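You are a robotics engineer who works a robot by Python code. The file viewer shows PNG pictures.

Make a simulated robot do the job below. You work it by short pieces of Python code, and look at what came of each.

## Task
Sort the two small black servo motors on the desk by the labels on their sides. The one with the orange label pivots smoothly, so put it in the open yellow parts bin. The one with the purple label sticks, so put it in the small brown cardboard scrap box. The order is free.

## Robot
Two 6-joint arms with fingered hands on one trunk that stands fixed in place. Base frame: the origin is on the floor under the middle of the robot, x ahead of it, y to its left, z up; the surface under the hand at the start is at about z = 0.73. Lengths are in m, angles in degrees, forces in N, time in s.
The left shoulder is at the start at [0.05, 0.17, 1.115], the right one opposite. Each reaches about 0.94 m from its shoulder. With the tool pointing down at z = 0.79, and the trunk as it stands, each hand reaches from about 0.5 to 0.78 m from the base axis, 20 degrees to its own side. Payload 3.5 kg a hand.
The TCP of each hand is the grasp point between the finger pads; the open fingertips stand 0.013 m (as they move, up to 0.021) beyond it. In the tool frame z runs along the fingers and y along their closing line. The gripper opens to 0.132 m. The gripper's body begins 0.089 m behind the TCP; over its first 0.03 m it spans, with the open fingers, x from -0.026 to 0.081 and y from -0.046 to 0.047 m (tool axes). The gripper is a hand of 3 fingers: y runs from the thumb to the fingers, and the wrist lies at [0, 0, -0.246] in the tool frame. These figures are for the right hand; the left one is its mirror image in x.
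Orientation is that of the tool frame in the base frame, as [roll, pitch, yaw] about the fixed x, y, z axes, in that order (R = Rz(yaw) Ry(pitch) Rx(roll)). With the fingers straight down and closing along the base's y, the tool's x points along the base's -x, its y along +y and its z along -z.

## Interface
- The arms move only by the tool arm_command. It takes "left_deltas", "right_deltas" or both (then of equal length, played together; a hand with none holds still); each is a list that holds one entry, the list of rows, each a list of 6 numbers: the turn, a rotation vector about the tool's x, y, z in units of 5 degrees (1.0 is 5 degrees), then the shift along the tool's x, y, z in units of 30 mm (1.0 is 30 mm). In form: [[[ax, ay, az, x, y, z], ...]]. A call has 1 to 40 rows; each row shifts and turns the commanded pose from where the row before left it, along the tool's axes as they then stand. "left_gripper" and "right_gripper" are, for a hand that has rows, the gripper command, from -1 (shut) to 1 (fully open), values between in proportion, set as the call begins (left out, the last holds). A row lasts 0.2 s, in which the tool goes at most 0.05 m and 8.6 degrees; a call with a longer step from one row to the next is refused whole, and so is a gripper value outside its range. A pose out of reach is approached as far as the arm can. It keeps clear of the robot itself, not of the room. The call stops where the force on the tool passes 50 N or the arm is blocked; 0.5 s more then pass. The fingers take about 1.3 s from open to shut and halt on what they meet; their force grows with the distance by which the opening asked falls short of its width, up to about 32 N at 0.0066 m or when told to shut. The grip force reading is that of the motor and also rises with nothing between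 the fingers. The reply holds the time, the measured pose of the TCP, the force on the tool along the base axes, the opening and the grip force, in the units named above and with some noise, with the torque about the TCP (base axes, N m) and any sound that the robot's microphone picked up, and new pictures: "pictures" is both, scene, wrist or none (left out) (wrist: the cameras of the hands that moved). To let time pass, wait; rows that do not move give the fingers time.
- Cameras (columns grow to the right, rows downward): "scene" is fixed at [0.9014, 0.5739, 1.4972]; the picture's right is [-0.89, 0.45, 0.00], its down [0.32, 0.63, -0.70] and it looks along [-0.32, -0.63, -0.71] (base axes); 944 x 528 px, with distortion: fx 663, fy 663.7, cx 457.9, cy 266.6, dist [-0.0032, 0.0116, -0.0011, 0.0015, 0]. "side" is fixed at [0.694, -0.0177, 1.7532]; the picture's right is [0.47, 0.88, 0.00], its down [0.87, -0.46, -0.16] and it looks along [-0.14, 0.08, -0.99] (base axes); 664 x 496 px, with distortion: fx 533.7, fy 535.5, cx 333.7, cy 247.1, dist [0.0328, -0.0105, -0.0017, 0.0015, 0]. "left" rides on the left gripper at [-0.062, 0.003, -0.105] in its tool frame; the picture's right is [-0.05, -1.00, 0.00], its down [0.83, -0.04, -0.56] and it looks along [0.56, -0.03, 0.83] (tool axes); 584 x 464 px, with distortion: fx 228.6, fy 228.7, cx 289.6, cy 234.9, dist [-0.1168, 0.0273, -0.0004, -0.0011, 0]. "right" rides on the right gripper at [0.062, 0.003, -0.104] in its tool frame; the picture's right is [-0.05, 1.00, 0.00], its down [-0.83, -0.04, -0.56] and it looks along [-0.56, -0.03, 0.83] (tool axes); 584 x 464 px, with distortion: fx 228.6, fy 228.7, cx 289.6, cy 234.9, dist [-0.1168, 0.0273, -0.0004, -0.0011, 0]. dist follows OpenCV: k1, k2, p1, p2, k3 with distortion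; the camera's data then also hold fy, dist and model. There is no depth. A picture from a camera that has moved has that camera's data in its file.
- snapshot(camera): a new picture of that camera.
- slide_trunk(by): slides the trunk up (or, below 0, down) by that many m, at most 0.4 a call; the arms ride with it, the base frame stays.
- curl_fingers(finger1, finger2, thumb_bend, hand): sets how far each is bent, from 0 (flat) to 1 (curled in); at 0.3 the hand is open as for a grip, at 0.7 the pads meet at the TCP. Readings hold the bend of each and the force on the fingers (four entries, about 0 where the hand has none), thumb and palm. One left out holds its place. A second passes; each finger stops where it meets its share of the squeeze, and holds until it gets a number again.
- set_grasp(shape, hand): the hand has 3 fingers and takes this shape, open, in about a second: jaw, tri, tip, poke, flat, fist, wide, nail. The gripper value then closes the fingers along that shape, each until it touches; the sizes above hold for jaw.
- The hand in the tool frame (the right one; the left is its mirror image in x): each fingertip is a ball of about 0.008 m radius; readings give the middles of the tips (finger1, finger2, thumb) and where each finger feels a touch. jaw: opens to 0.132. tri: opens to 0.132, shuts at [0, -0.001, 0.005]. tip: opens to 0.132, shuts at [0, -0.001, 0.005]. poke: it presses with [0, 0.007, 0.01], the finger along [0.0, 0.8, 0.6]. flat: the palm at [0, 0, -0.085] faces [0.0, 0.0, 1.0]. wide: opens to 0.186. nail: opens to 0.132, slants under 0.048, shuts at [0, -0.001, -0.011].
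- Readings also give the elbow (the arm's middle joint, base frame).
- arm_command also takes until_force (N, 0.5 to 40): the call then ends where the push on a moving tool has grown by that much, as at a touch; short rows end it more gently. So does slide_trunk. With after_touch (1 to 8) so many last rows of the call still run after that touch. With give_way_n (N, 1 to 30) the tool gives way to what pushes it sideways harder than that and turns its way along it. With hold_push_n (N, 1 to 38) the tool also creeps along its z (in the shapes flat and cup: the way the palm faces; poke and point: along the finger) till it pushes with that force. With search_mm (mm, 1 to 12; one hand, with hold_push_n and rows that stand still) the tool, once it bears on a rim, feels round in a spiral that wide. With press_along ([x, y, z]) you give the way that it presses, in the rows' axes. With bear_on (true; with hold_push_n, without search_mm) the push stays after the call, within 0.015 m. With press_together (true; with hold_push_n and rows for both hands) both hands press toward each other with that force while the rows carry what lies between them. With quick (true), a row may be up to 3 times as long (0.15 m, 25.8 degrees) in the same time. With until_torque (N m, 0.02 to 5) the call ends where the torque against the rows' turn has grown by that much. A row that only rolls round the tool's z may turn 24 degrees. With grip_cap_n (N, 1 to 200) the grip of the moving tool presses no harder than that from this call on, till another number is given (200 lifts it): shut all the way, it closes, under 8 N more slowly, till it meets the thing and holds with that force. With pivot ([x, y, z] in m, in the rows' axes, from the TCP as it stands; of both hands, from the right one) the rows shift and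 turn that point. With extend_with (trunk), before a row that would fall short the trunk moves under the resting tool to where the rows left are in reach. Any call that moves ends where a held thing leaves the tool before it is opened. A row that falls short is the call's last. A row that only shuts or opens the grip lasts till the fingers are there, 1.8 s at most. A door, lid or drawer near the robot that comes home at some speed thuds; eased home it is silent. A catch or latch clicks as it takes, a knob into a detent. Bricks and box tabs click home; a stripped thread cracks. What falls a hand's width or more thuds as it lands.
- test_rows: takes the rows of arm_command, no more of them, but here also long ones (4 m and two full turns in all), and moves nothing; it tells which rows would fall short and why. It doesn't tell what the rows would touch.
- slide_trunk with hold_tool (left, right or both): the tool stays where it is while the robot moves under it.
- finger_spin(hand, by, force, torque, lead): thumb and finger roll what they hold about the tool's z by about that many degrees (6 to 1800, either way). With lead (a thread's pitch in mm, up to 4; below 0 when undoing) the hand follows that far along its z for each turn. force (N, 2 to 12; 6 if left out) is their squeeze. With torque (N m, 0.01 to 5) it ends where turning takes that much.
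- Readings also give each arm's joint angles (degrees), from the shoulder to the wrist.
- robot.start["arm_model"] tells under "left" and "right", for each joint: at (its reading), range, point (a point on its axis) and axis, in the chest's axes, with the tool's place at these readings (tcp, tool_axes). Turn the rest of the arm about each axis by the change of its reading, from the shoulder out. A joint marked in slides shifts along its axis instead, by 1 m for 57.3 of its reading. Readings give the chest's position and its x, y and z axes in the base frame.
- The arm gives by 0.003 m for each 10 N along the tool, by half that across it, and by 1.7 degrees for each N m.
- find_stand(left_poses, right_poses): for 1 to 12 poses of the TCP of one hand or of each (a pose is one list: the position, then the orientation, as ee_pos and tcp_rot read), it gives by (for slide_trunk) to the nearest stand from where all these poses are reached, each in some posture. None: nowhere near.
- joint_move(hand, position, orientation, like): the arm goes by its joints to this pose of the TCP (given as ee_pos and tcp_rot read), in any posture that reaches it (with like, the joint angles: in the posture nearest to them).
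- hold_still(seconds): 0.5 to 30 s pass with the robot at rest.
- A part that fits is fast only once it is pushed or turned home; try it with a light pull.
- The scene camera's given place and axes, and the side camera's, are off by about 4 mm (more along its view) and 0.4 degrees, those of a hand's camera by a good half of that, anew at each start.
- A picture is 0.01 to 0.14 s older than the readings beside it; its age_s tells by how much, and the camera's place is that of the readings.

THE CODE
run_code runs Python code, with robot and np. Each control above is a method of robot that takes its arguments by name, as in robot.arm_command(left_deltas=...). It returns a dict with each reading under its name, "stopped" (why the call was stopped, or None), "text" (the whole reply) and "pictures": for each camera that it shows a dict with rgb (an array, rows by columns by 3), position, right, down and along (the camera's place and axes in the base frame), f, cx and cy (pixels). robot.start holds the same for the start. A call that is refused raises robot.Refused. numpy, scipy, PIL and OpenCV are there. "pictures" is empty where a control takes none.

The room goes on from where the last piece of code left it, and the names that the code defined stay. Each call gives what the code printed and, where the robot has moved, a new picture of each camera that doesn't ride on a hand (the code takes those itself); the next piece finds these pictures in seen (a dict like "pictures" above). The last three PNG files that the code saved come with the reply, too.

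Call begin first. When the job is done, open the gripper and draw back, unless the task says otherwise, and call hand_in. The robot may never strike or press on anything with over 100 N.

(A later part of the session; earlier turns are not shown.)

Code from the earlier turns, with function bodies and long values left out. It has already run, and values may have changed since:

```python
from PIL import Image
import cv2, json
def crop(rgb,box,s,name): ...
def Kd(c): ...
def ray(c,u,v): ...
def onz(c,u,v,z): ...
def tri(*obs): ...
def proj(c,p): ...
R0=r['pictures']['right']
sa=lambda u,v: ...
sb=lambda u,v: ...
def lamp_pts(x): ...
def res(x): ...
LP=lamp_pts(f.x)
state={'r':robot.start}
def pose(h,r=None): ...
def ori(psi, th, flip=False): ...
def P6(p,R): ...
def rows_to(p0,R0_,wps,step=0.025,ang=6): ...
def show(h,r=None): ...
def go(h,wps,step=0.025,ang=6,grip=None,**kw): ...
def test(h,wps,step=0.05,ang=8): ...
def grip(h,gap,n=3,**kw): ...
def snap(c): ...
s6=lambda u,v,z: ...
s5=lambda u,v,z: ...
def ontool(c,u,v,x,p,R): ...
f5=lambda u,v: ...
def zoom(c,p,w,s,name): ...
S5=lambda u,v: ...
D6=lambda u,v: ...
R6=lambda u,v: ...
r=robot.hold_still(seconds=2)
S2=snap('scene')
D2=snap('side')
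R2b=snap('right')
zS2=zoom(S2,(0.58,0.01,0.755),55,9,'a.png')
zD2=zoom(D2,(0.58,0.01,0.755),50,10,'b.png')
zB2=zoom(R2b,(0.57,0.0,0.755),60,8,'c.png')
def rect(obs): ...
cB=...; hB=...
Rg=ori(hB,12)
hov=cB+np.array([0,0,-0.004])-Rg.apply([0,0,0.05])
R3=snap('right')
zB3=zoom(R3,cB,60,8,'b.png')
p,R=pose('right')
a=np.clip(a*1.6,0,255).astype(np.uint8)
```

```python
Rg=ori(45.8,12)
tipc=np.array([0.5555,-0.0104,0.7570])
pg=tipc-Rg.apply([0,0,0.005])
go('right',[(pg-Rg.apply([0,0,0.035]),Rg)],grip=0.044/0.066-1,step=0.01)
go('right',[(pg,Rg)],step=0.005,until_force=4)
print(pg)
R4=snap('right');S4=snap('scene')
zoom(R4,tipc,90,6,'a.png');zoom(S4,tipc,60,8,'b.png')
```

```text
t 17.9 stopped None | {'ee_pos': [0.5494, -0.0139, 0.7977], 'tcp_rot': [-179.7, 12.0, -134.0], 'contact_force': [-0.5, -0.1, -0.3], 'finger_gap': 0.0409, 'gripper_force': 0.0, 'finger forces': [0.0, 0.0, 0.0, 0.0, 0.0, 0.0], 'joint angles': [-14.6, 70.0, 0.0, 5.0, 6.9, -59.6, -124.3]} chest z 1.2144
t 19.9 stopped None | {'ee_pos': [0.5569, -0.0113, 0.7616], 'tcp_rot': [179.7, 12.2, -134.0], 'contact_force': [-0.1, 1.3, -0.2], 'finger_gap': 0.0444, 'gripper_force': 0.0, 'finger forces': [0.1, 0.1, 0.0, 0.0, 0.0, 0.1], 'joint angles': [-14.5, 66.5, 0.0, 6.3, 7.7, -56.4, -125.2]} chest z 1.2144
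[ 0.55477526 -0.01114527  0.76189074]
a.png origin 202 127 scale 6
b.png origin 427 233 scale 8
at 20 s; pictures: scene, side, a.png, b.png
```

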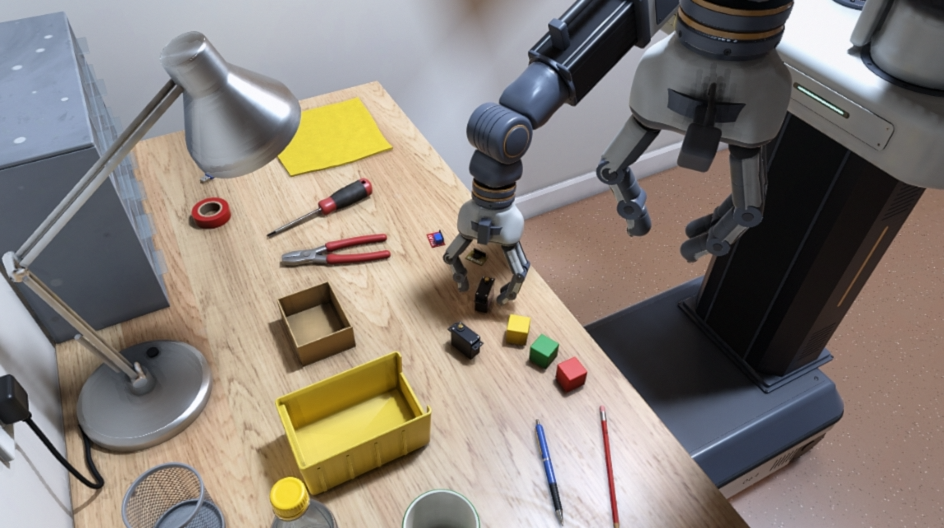

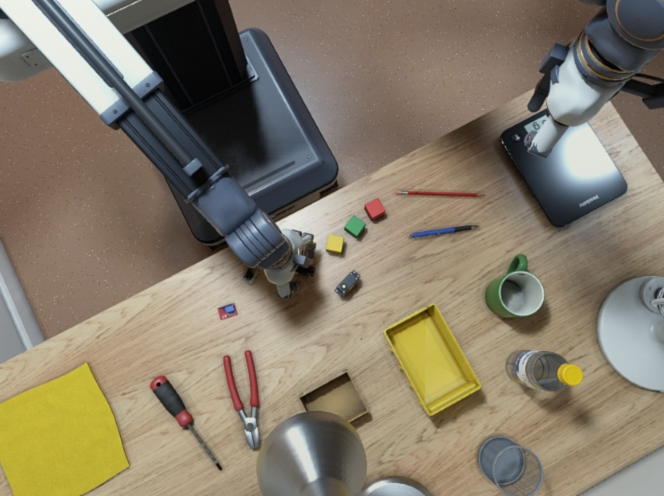

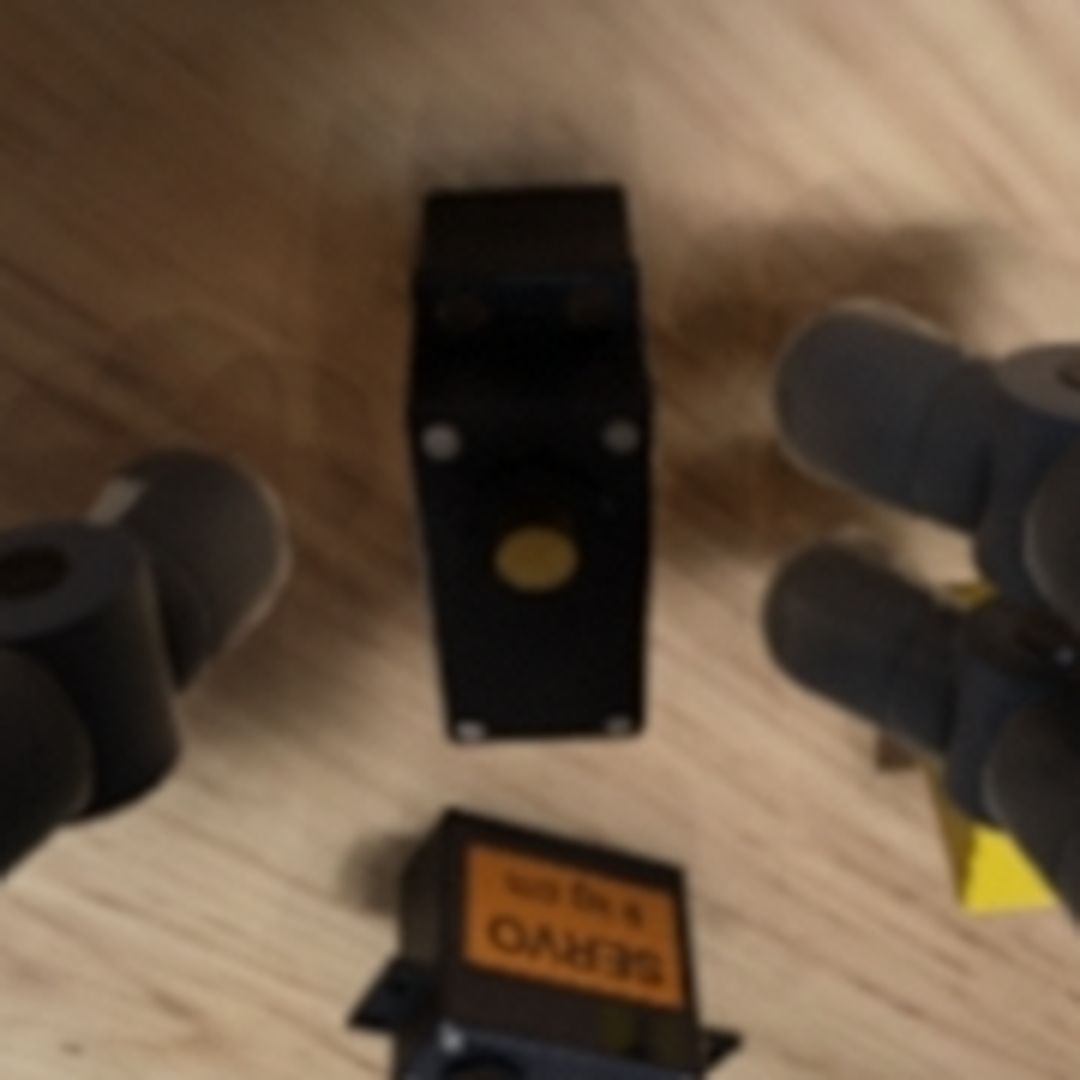

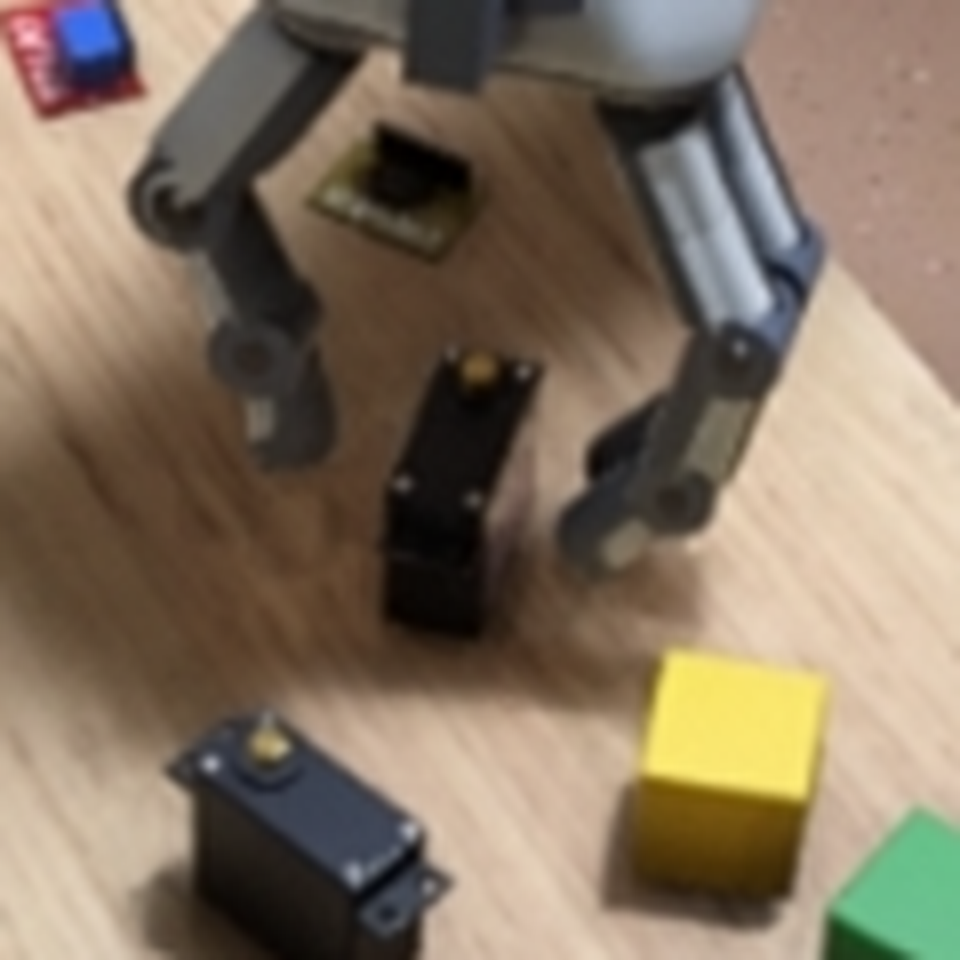

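```python
def pnp(c,uv,L=0.0345,W=0.0142,h='right',z0=0.765):
    # screws: near right, near left, far right, far left (in the picture); level top assumed
    p,R=pose(h)
    def f(z):
        Q=np.array([onz(c,u,v,z) for u,v in uv]);return Q
    best=min(np.arange(z0-0.03,z0+0.03,0.0002),key=lambda z:(np.linalg.norm(f(z)[2:].mean(0)-f(z)[:2].mean(0))-L)**2+(np.linalg.norm(f(z)[0]-f(z)[1])-W)**2+(np.linalg.norm(f(z)[2]-f(z)[3])-W)**2)
    Q=f(best);d=Q[2:].mean(0)-Q[:2].mean(0)
    print('centre',Q.mean(0).round(4),'heading',np.degrees(np.arctan2(d[1],d[0])).round(1),'tool',R.inv().apply(Q.mean(0)-p).round(4));return Q.mean(0)
pnp(R4,[(202+(a+.5)/6-.5,127+(b+.5)/6-.5) for a,b in[(620,437),(441,442),(618,724),(471,730)]])
grip('right',0.028,n=2,grip_cap_n=14)
grip('right',0,n=5,grip_cap_n=14)
p,R=pose('right')
print(state['r']['right_fingertips'])
go('right',[(p+[0,0,0.03],R)],step=0.008)
R5=snap('right');S5_=snap('scene')
p,R=pose('right')
zoom(R5,p+R.apply([0,0,.005]),90,6,'a.png');zoom(S5_,p,60,8,'b.png')
```

```text
centre [ 0.5563 -0.0109  0.7638] heading 45.3 tool [-0.0003  0.0007 -0.0022]
t 21.4 stopped None | {'ee_pos': [0.5568, -0.0114, 0.7617], 'tcp_rot': [179.8, 12.2, -134.0], 'contact_force': [-0.5, -0.1, 0.0], 'finger_gap': 0.0279, 'gripper_force': 0.1, 'finger forces': [0.0, 0.1, 0.1, 0.1, 0.0, 0.0], 'joint angles': [-14.5, 66.5, 0.0, 6.2, 7.7, -56.3, -125.2]} chest z 1.2144
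t 23.1 stopped None | {'ee_pos': [0.5568, -0.0114, 0.7615], 'tcp_rot': [179.8, 12.2, -134.0], 'contact_force': [0.2, 0.2, 0.2], 'finger_gap': 0.0184, 'gripper_force': 13.7, 'finger forces': [6.0, 6.0, 0.0, 0.0, 12.1, 0.0], 'joint angles': [-14.5, 66.5, 0.0, 6.3, 7.7, -56.3, -125.2]} chest z 1.2144
[[0.0127, 0.0148, 0.0045], [-0.011, 0.015, 0.0057], [0.0002, -0.0172, 0.0035]]
t 24.3 stopped None | {'ee_pos': [0.5551, -0.0087, 0.791], 'tcp_rot': [179.8, 12.2, -134.0], 'contact_force': [-0.3, -1.2, 0.1], 'finger_gap': 0.0184, 'gripper_force': 14.4, 'finger forces': [6.0, 6.0, 0.0, 0.0, 12.0, 0.0], 'joint angles': [-14.7, 69.4, 0.0, 5.6, 7.4, -59.3, -124.5]} chest z 1.2144
a.png origin 202 128 scale 6
b.png origin 428 218 scale 8
at 24 s; pictures: scene, side, a.png, b.png
```

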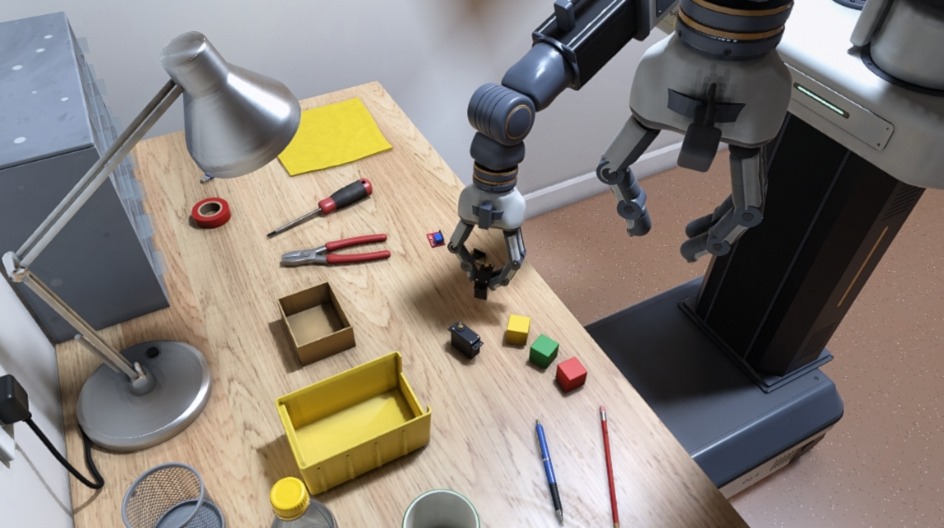

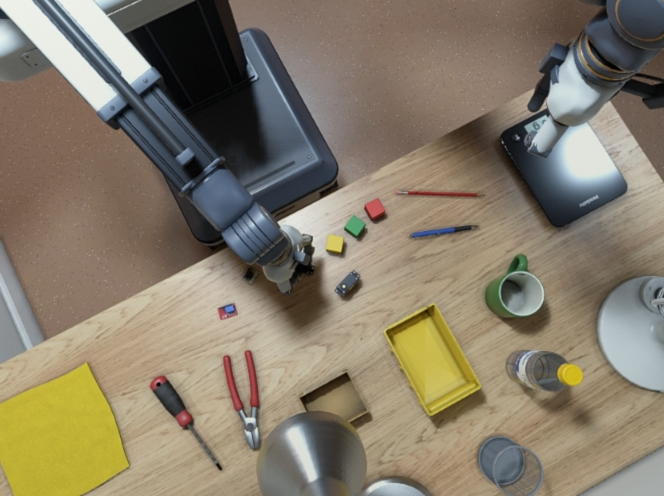

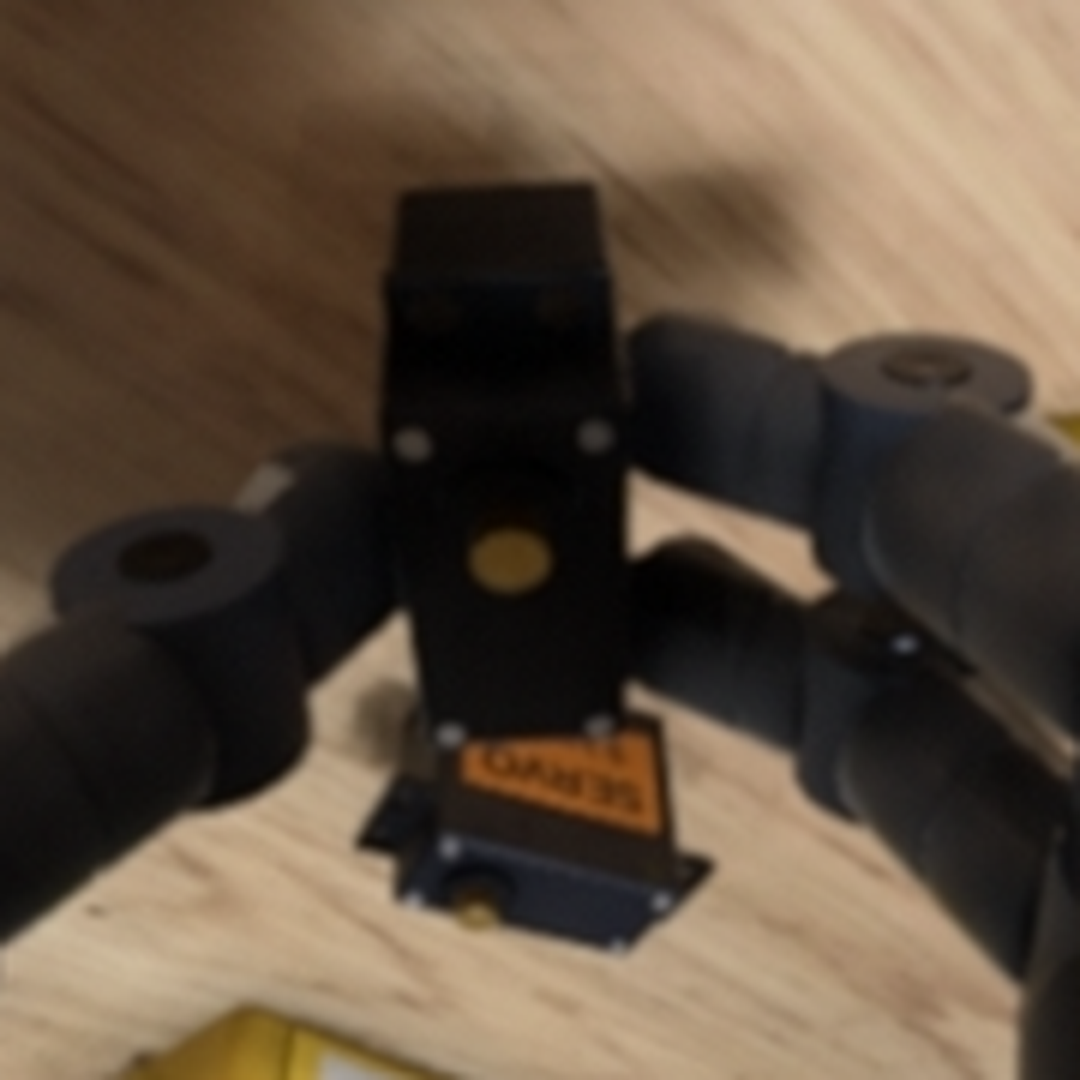

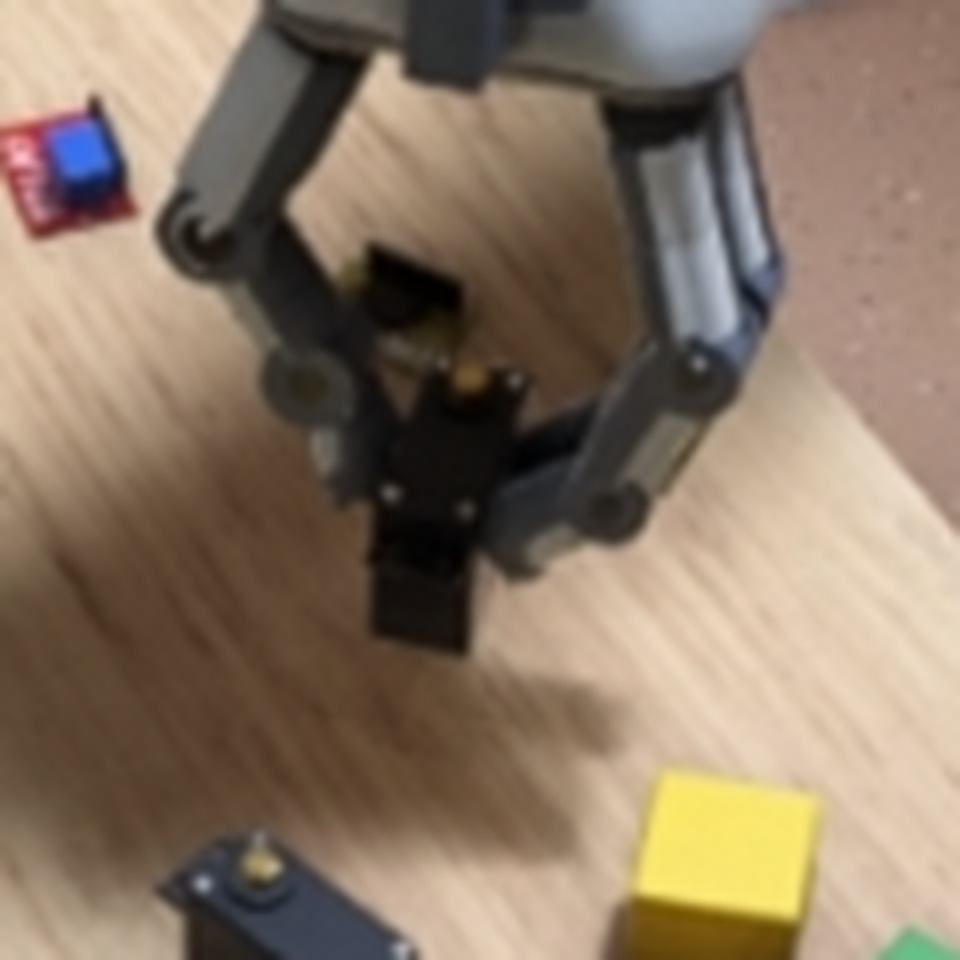

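```python
p,R=pose('right')
go('right',[(p+[0,0,0.06],R),((0.64,-0.075,0.85),ori(0,20))],step=0.015,ang=4)
r=robot.slide_trunk(by=-0.17,hold_tool='right');state['r']=r;show('right');show('left')
R6_=snap('right')
go('right',[((0.72,-0.075,0.83),ori(0,30))],step=0.012,ang=3,until_force=5)
R7=snap('right')
Image.fromarray(R6_['rgb']).resize((1168,928),Image.LANCZOS).save('a.png')
Image.fromarray(R7['rgb']).resize((1168,928),Image.LANCZOS).save('b.png')
```

```text
t 27.9 stopped None | {'ee_pos': [0.6405, -0.0755, 0.8507], 'tcp_rot': [-179.9, 20.0, -179.8], 'contact_force': [0.4, 0.1, -0.1], 'finger_gap': 0.0184, 'gripper_force': 14.2, 'finger forces': [6.1, 6.0, 0.1, 0.0, 12.0, 0.0], 'joint angles': [-10.5, 75.7, 0.0, 6.3, -4.4, -56.0, -77.9]} chest z 1.2144
t 30.9 stopped None | {'ee_pos': [0.6404, -0.0756, 0.8512], 'tcp_rot': [-180.0, 20.0, 179.7], 'contact_force': [0.7, 0.5, -0.9], 'finger_gap': 0.0184, 'gripper_force': 14.2, 'finger forces': [6.0, 6.0, 0.1, 0.0, 11.9, 0.0], 'joint angles': [-10.6, 94.2, 0.0, 5.5, -4.0, -74.6, -78.7]} chest z 1.0451
t 30.9 stopped None | {'ee_pos': [0.5917, 0.3148, 0.987], 'tcp_rot': [179.7, -0.1, -140.1], 'contact_force': [0.0, -0.6, -0.8], 'finger_gap': 0.0225, 'gripper_force': 0.1, 'finger forces': [0.0, 0.0, 0.0, 0.0, 0.0, 0.0], 'joint angles': [14.8, 108.7, 0.0, 9.8, -0.2, -108.9, 115.0]} chest z 1.0451
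t 34.6 stopped None | {'ee_pos': [0.7209, -0.0755, 0.8303], 'tcp_rot': [-179.8, 29.7, -179.7], 'contact_force': [0.0, -0.8, -1.2], 'finger_gap': 0.0184, 'gripper_force': 14.0, 'finger forces': [5.9, 6.0, 0.0, 0.0, 12.0, 0.1], 'joint angles': [-9.8, 90.0, 0.0, 7.7, -5.6, -60.7, -79.0]} chest z 1.0451
at 35 s; pictures: scene, side, a.png, b.png
```

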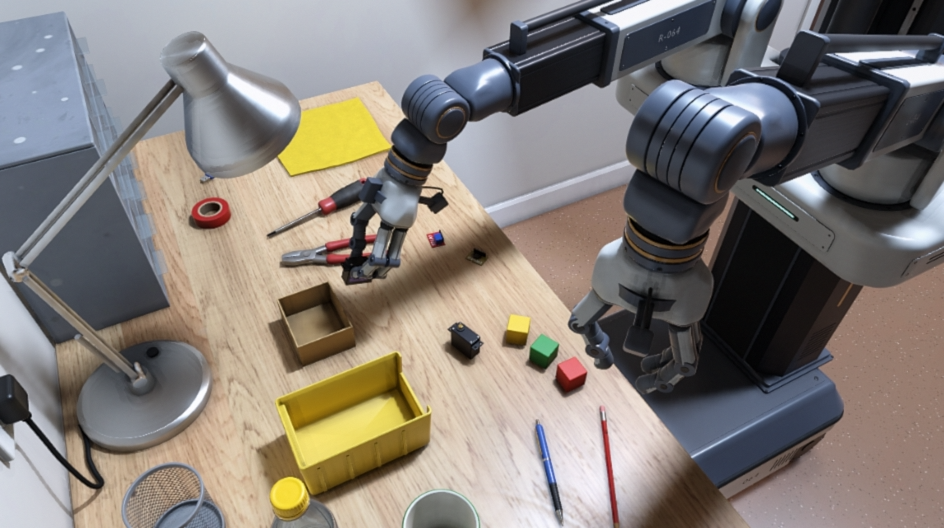

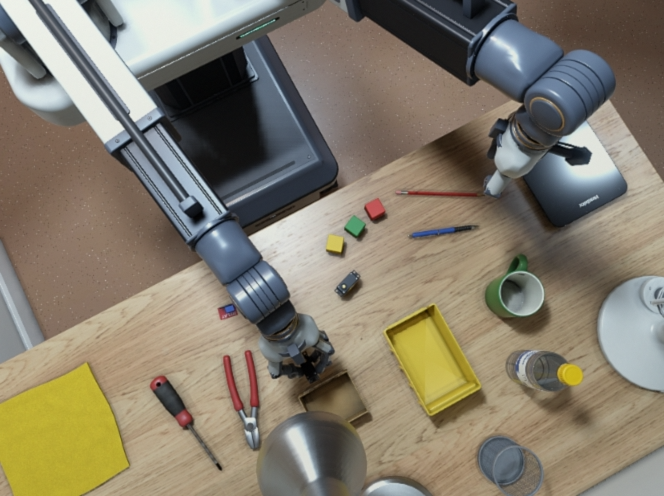

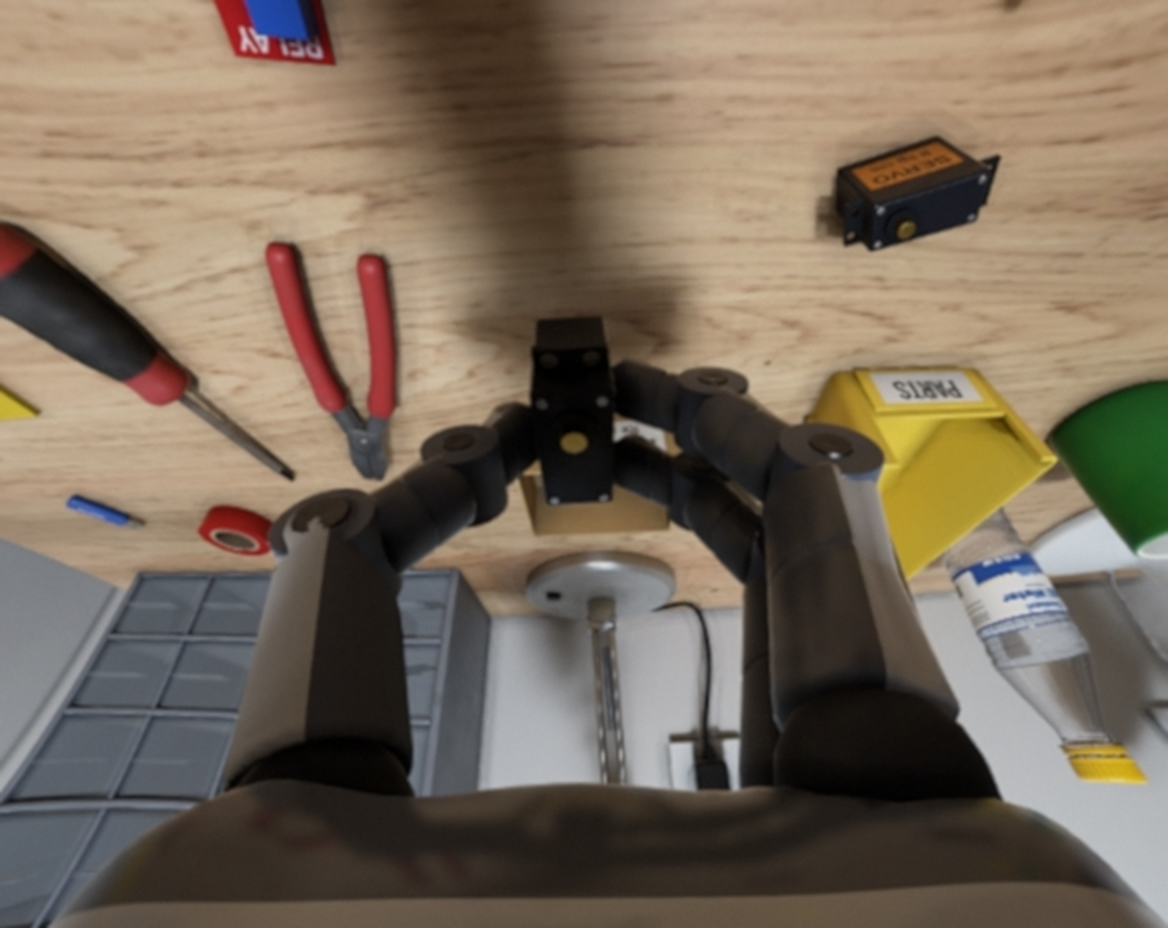

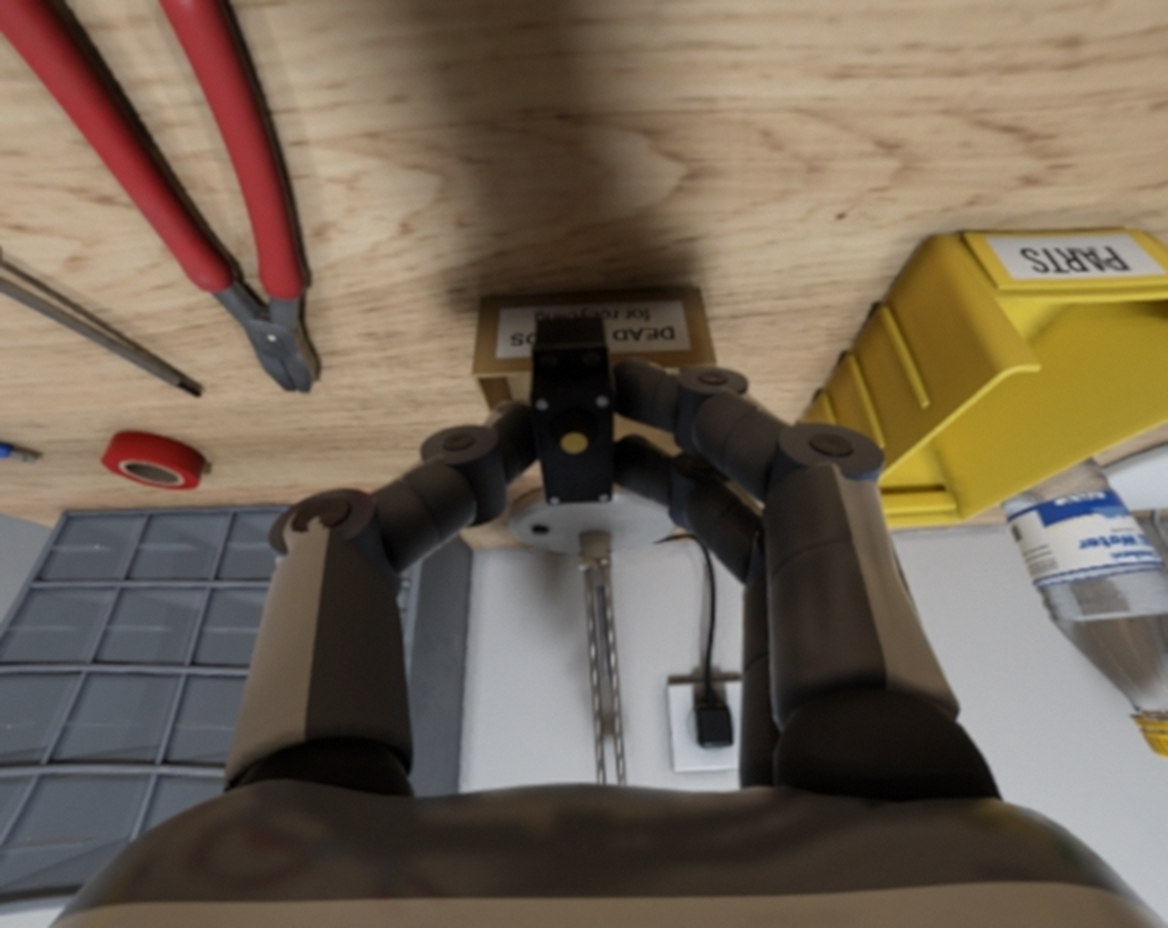

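```python
h2=lambda c,u,v:(c,u/2-.25,v/2-.25)
print('near right',tri(h2(R7,474,375),sb(238,432)),tri(h2(R7,474,375),h2(R0,648,432)),tri(h2(R7,474,375),sa(274,65)))
print('near left',tri(h2(R7,717,366),sb(426,325)),tri(h2(R7,717,366),h2(R0,749,433)),tri(h2(R7,717,366),sa(366,248)))
print('far right',tri(h2(R6_,535,534),h2(R0,649,497)),tri(h2(R6_,535,534),sa(72,137)))
print('far left',tri(h2(R6_,669,529),sb(511,486)),tri(h2(R6_,669,529),h2(R0,741,494)),tri(h2(R6_,669,529),sa(152,328)))
for z in (0.770,0.773):print(z,[onz(*q,z).round(4) for q in(h2(R7,474,375),h2(R7,717,366),h2(R6_,535,534),h2(R6_,669,529))])
print([onz(*q,0.728).round(4) for q in(h2(R7,481,297),h2(R7,700,288))])
for p_,th in[((0.80,-0.072,0.82),35),((0.80,-0.072,0.82),30),((0.80,-0.072,0.79),27),((0.80,-0.072,0.77),24),((0.80,-0.072,0.77),22)]:
    w=np.array(p_)-ori(0,th).apply([0,0,0.246])
    print(p_,th,w.round(3),'lamp',np.linalg.norm(LP-w,axis=1).min().round(3),'reach',np.linalg.norm(w-[0.049,-0.17,1.045]).round(3))
```

```text
near right (array([ 0.7615, -0.1221,  0.771 ]), [0.0012, 0.0012]) (array([ 0.7559, -0.1219,  0.7728]), [0.0032, 0.0032]) (array([ 0.7641, -0.1239,  0.7721]), [0.0036, 0.0036])
near left (array([ 0.7585, -0.0248,  0.7753]), [0.0029, 0.0029]) (array([ 0.7591, -0.0233,  0.7734]), [0.0018, 0.0018]) (array([ 0.7634, -0.0235,  0.774 ]), [0.0039, 0.0039])
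far right (array([ 0.8342, -0.12  ,  0.7702]), [0.0006, 0.0006]) (array([ 0.842 , -0.1237,  0.7699]), [0.0045, 0.0045])
far left (array([ 0.8383, -0.025 ,  0.7691]), [0.0023, 0.0023]) (array([ 0.8342, -0.0226,  0.7713]), [0.0009, 0.0009]) (array([ 0.8416, -0.0254,  0.7702]), [0.0042, 0.0042])
0.77 [array([ 0.7629, -0.1213,  0.77  ]), array([ 0.7639, -0.0199,  0.77  ]), array([ 0.8352, -0.1196,  0.77  ]), array([ 0.836 , -0.0231,  0.77  ])]
0.773 [array([ 0.7592, -0.1201,  0.773 ]), array([ 0.7601, -0.0212,  0.773 ]), array([ 0.8297, -0.1187,  0.773 ]), array([ 0.8305, -0.024 ,  0.773 ])]
[array([ 0.759, -0.121,  0.728]), array([ 0.7596, -0.0212,  0.728 ])]
(0.8, -0.072, 0.82) 35 [ 0.659 -0.072  1.022] lamp 0.12 reach 0.618
(0.8, -0.072, 0.82) 30 [ 0.677 -0.072  1.033] lamp 0.099 reach 0.636
(0.8, -0.072, 0.79) 27 [ 0.688 -0.072  1.009] lamp 0.105 reach 0.648
(0.8, -0.072, 0.77) 24 [ 0.7   -0.072  0.995] lamp 0.108 reach 0.66
(0.8, -0.072, 0.77) 22 [ 0.708 -0.072  0.998] lamp 0.101 reach 0.668
at 35 s; pictures: none, as the robot has not moved
```

```python
r=go('right',[((0.76,-0.072,0.824),ori(0,34)),((0.793,-0.072,0.820),ori(0,34))],step=0.008,ang=2,until_force=4)
if not r['stopped']:
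    r=go('right',[((0.794,-0.072,0.788),ori(0,28))],step=0.005,ang=2,until_force=3)
R8=snap('right');S8=snap('scene');D8=snap('side')
Image.fromarray(R8['rgb']).resize((1168,928),Image.LANCZOS).save('a.png')
zoom(S8,(0.798,-0.072,0.78),65,8,'b.png');zoom(D8,(0.798,-0.072,0.78),55,8,'c.png')
```

```text
t 38.1 stopped None | {'ee_pos': [0.7915, -0.0729, 0.8197], 'tcp_rot': [179.9, 34.4, -179.8], 'contact_force': [0.2, -0.3, -1.1], 'finger_gap': 0.0184, 'gripper_force': 14.2, 'finger forces': [6.0, 6.0, 0.0, 0.1, 12.0, 0.0], 'joint angles': [-9.1, 87.9, 0.0, 10.9, -6.1, -53.9, -79.0]} chest z 1.0451
t 39.9 stopped None | {'ee_pos': [0.7955, -0.0717, 0.7877], 'tcp_rot': [-179.9, 28.0, 179.8], 'contact_force': [0.1, 0.4, 0.3], 'finger_gap': 0.0184, 'gripper_force': 13.4, 'finger forces': [6.1, 6.0, 0.0, 0.0, 11.9, 0.1], 'joint angles': [-9.0, 86.4, 0.0, 12.5, -5.2, -58.8, -79.2]} chest z 1.0451
b.png origin 253 245 scale 8
c.png origin 279 348 scale 8
at 40 s; pictures: scene, side, a.png, b.png, c.png
```

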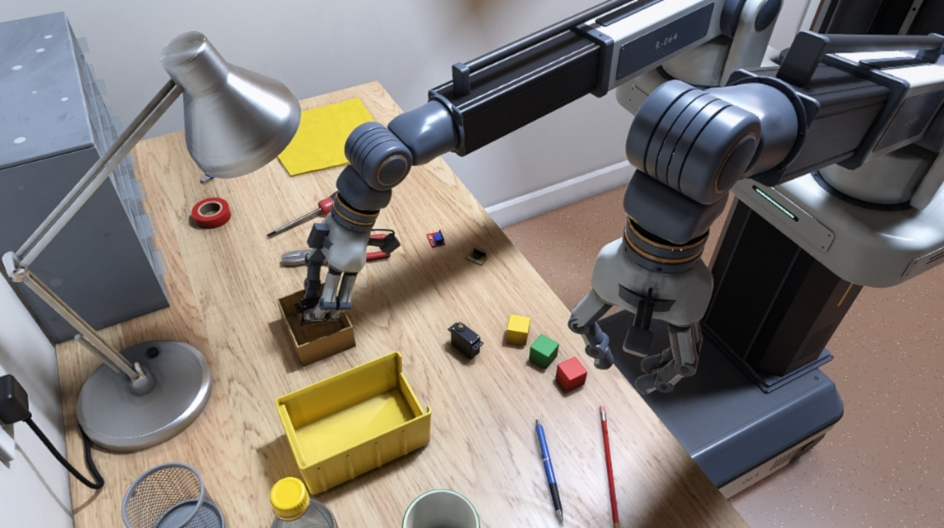

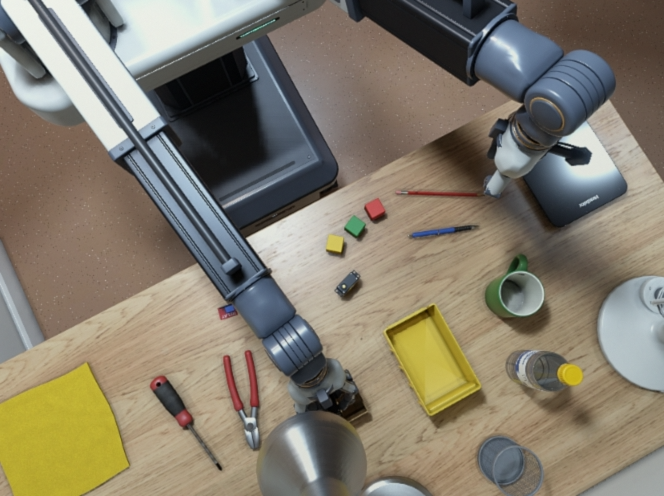

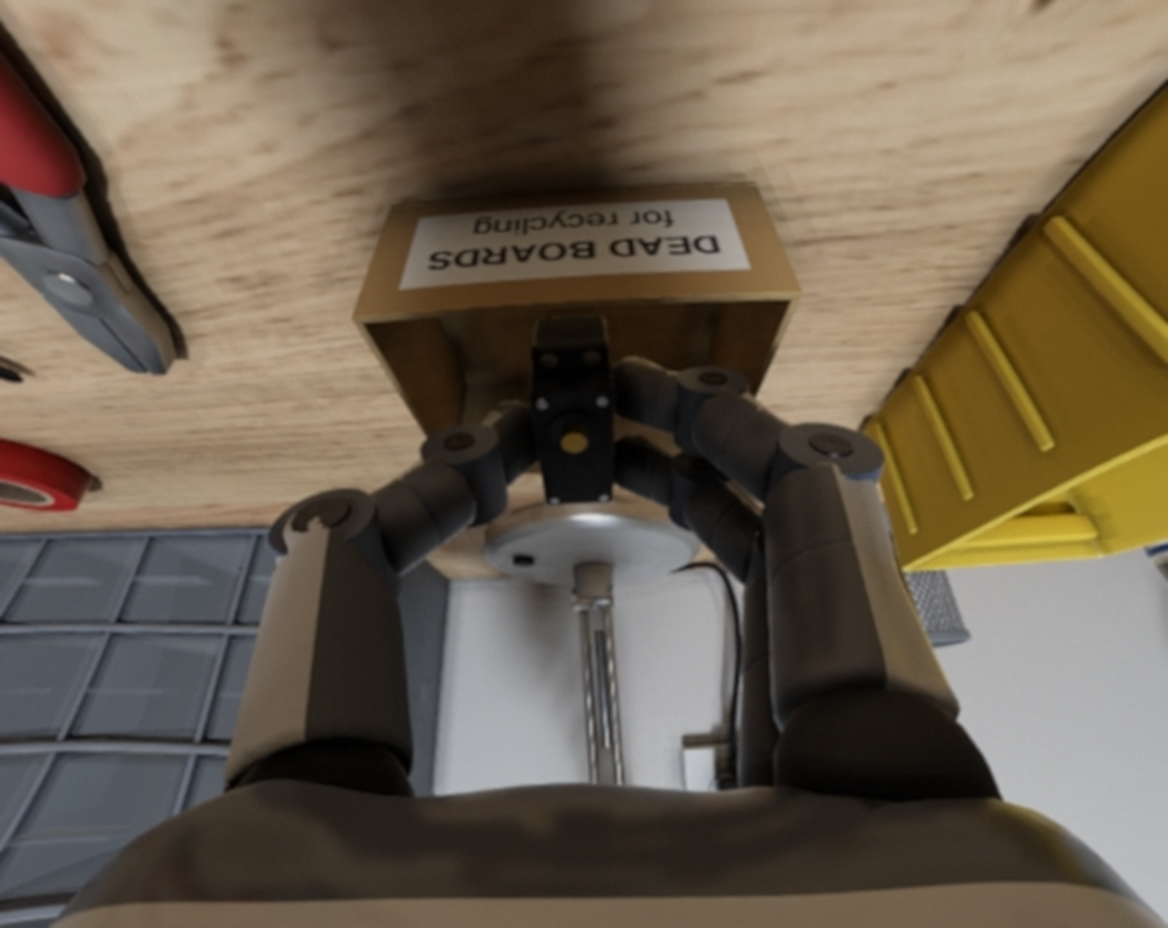

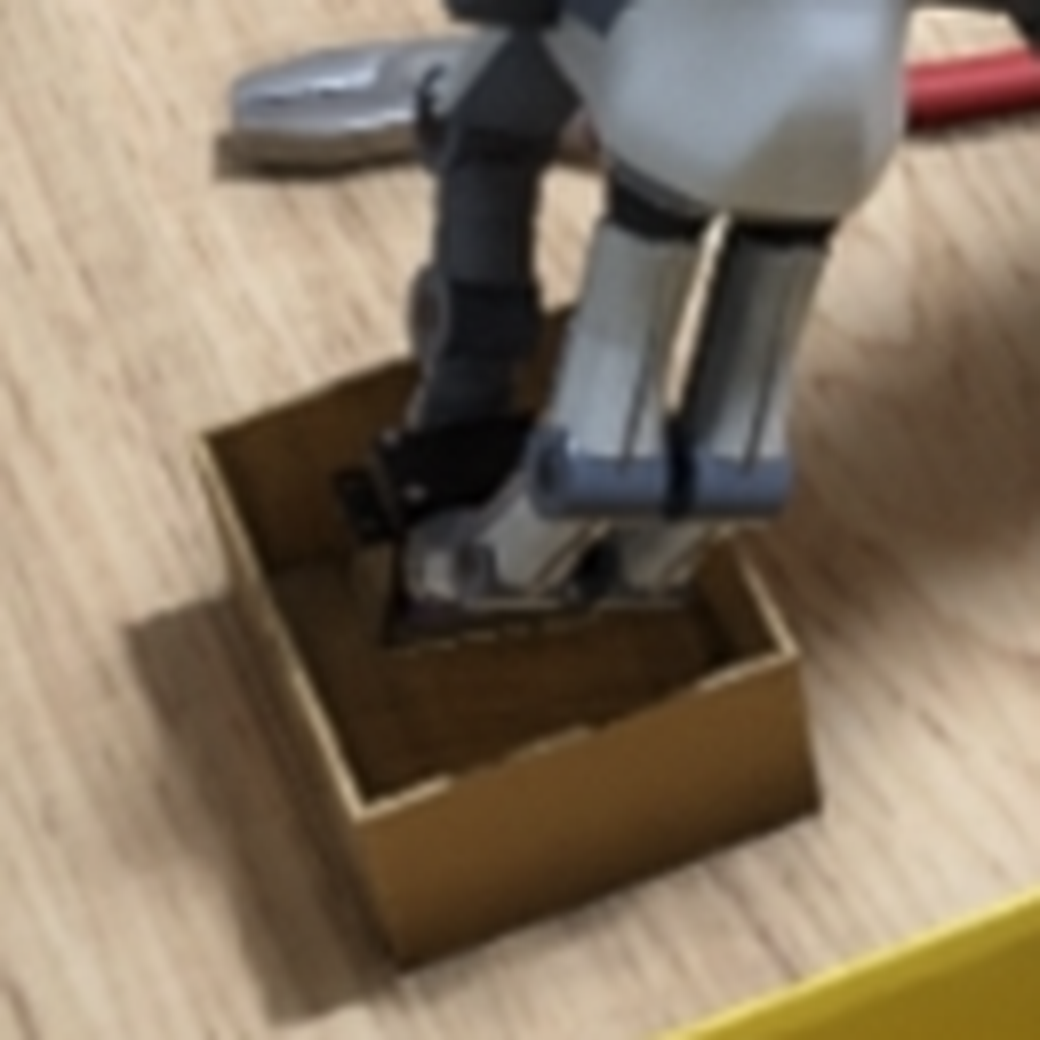

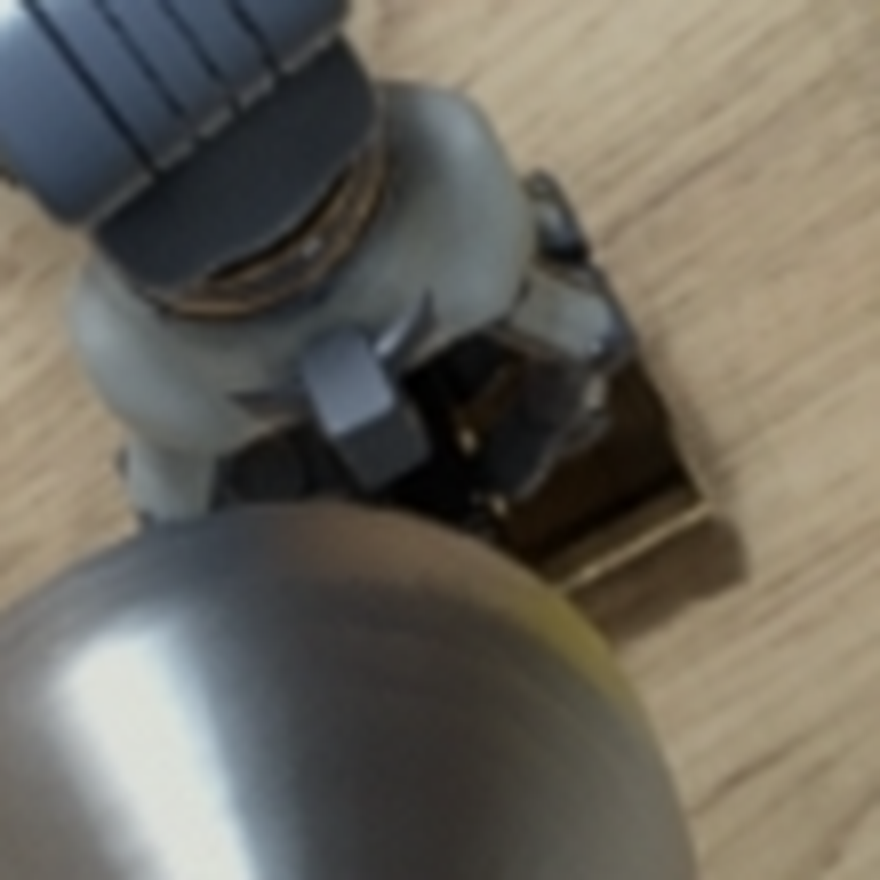

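```python
print(tri(h2(R7,474,375),h2(R8,353,320)),tri(h2(R7,717,366),h2(R8,800,294)))
r=go('right',[((0.796,-0.072,0.773),ori(0,23))],step=0.004,ang=1.5,until_force=3)
if not r['stopped']:
    r=go('right',[((0.796,-0.072,0.762),ori(0,23))],step=0.001,until_force=2.5)
r=robot.hold_still(seconds=0.6);state['r']=r;show('right');print(r['right_torque'])
R9=snap('right');S9=snap('scene')
Image.fromarray(R9['rgb']).resize((1168,928),Image.LANCZOS).save('a.png')
zoom(S9,(0.798,-0.072,0.78),65,8,'b.png')
```

```text
(array([ 0.7621, -0.1213,  0.7714]), [0.0007, 0.0007]) (array([ 0.7616, -0.0206,  0.7719]), [0.0001, 0.0001])
t 41.2 stopped None | {'ee_pos': [0.7948, -0.0709, 0.7738], 'tcp_rot': [180.0, 22.8, 179.7], 'contact_force': [1.0, 0.1, -0.6], 'finger_gap': 0.0184, 'gripper_force': 13.8, 'finger forces': [6.0, 6.0, 0.1, 0.1, 11.9, 0.0], 'joint angles': [-8.7, 86.1, 0.0, 13.6, -3.8, -63.4, -80.1]} chest z 1.0451
t 43.8 stopped stopped in row 11 (right hand): the force on the tool changed by as much as was asked; the commanded pose now lies on the row's line, as far along as the tool got | {'ee_pos': [0.7958, -0.072, 0.7659], 'tcp_rot': [179.9, 22.8, -179.8], 'contact_force': [-0.4, 0.1, 0.9], 'finger_gap': 0.0185, 'gripper_force': 14.0, 'finger forces': [6.3, 6.1, 0.0, 0.0, 12.2, 0.1], 'joint angles': [-8.5, 85.4, 0.0, 13.7, -3.5, -62.9, -80.8]} chest z 1.0451
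t 44.4 stopped None | {'ee_pos': [0.7957, -0.0719, 0.7659], 'tcp_rot': [179.9, 22.7, -179.8], 'contact_force': [0.3, 0.0, 0.8], 'finger_gap': 0.0185, 'gripper_force': 13.9, 'finger forces': [6.3, 6.1, 0.0, 0.1, 12.3, 0.0], 'joint angles': [-8.5, 85.4, 0.0, 13.7, -3.5, -62.9, -80.8]} chest z 1.0451
[0.03, 0.05, 0.0]
b.png origin 253 245 scale 8
at 44 s; pictures: scene, side, a.png, b.png
```

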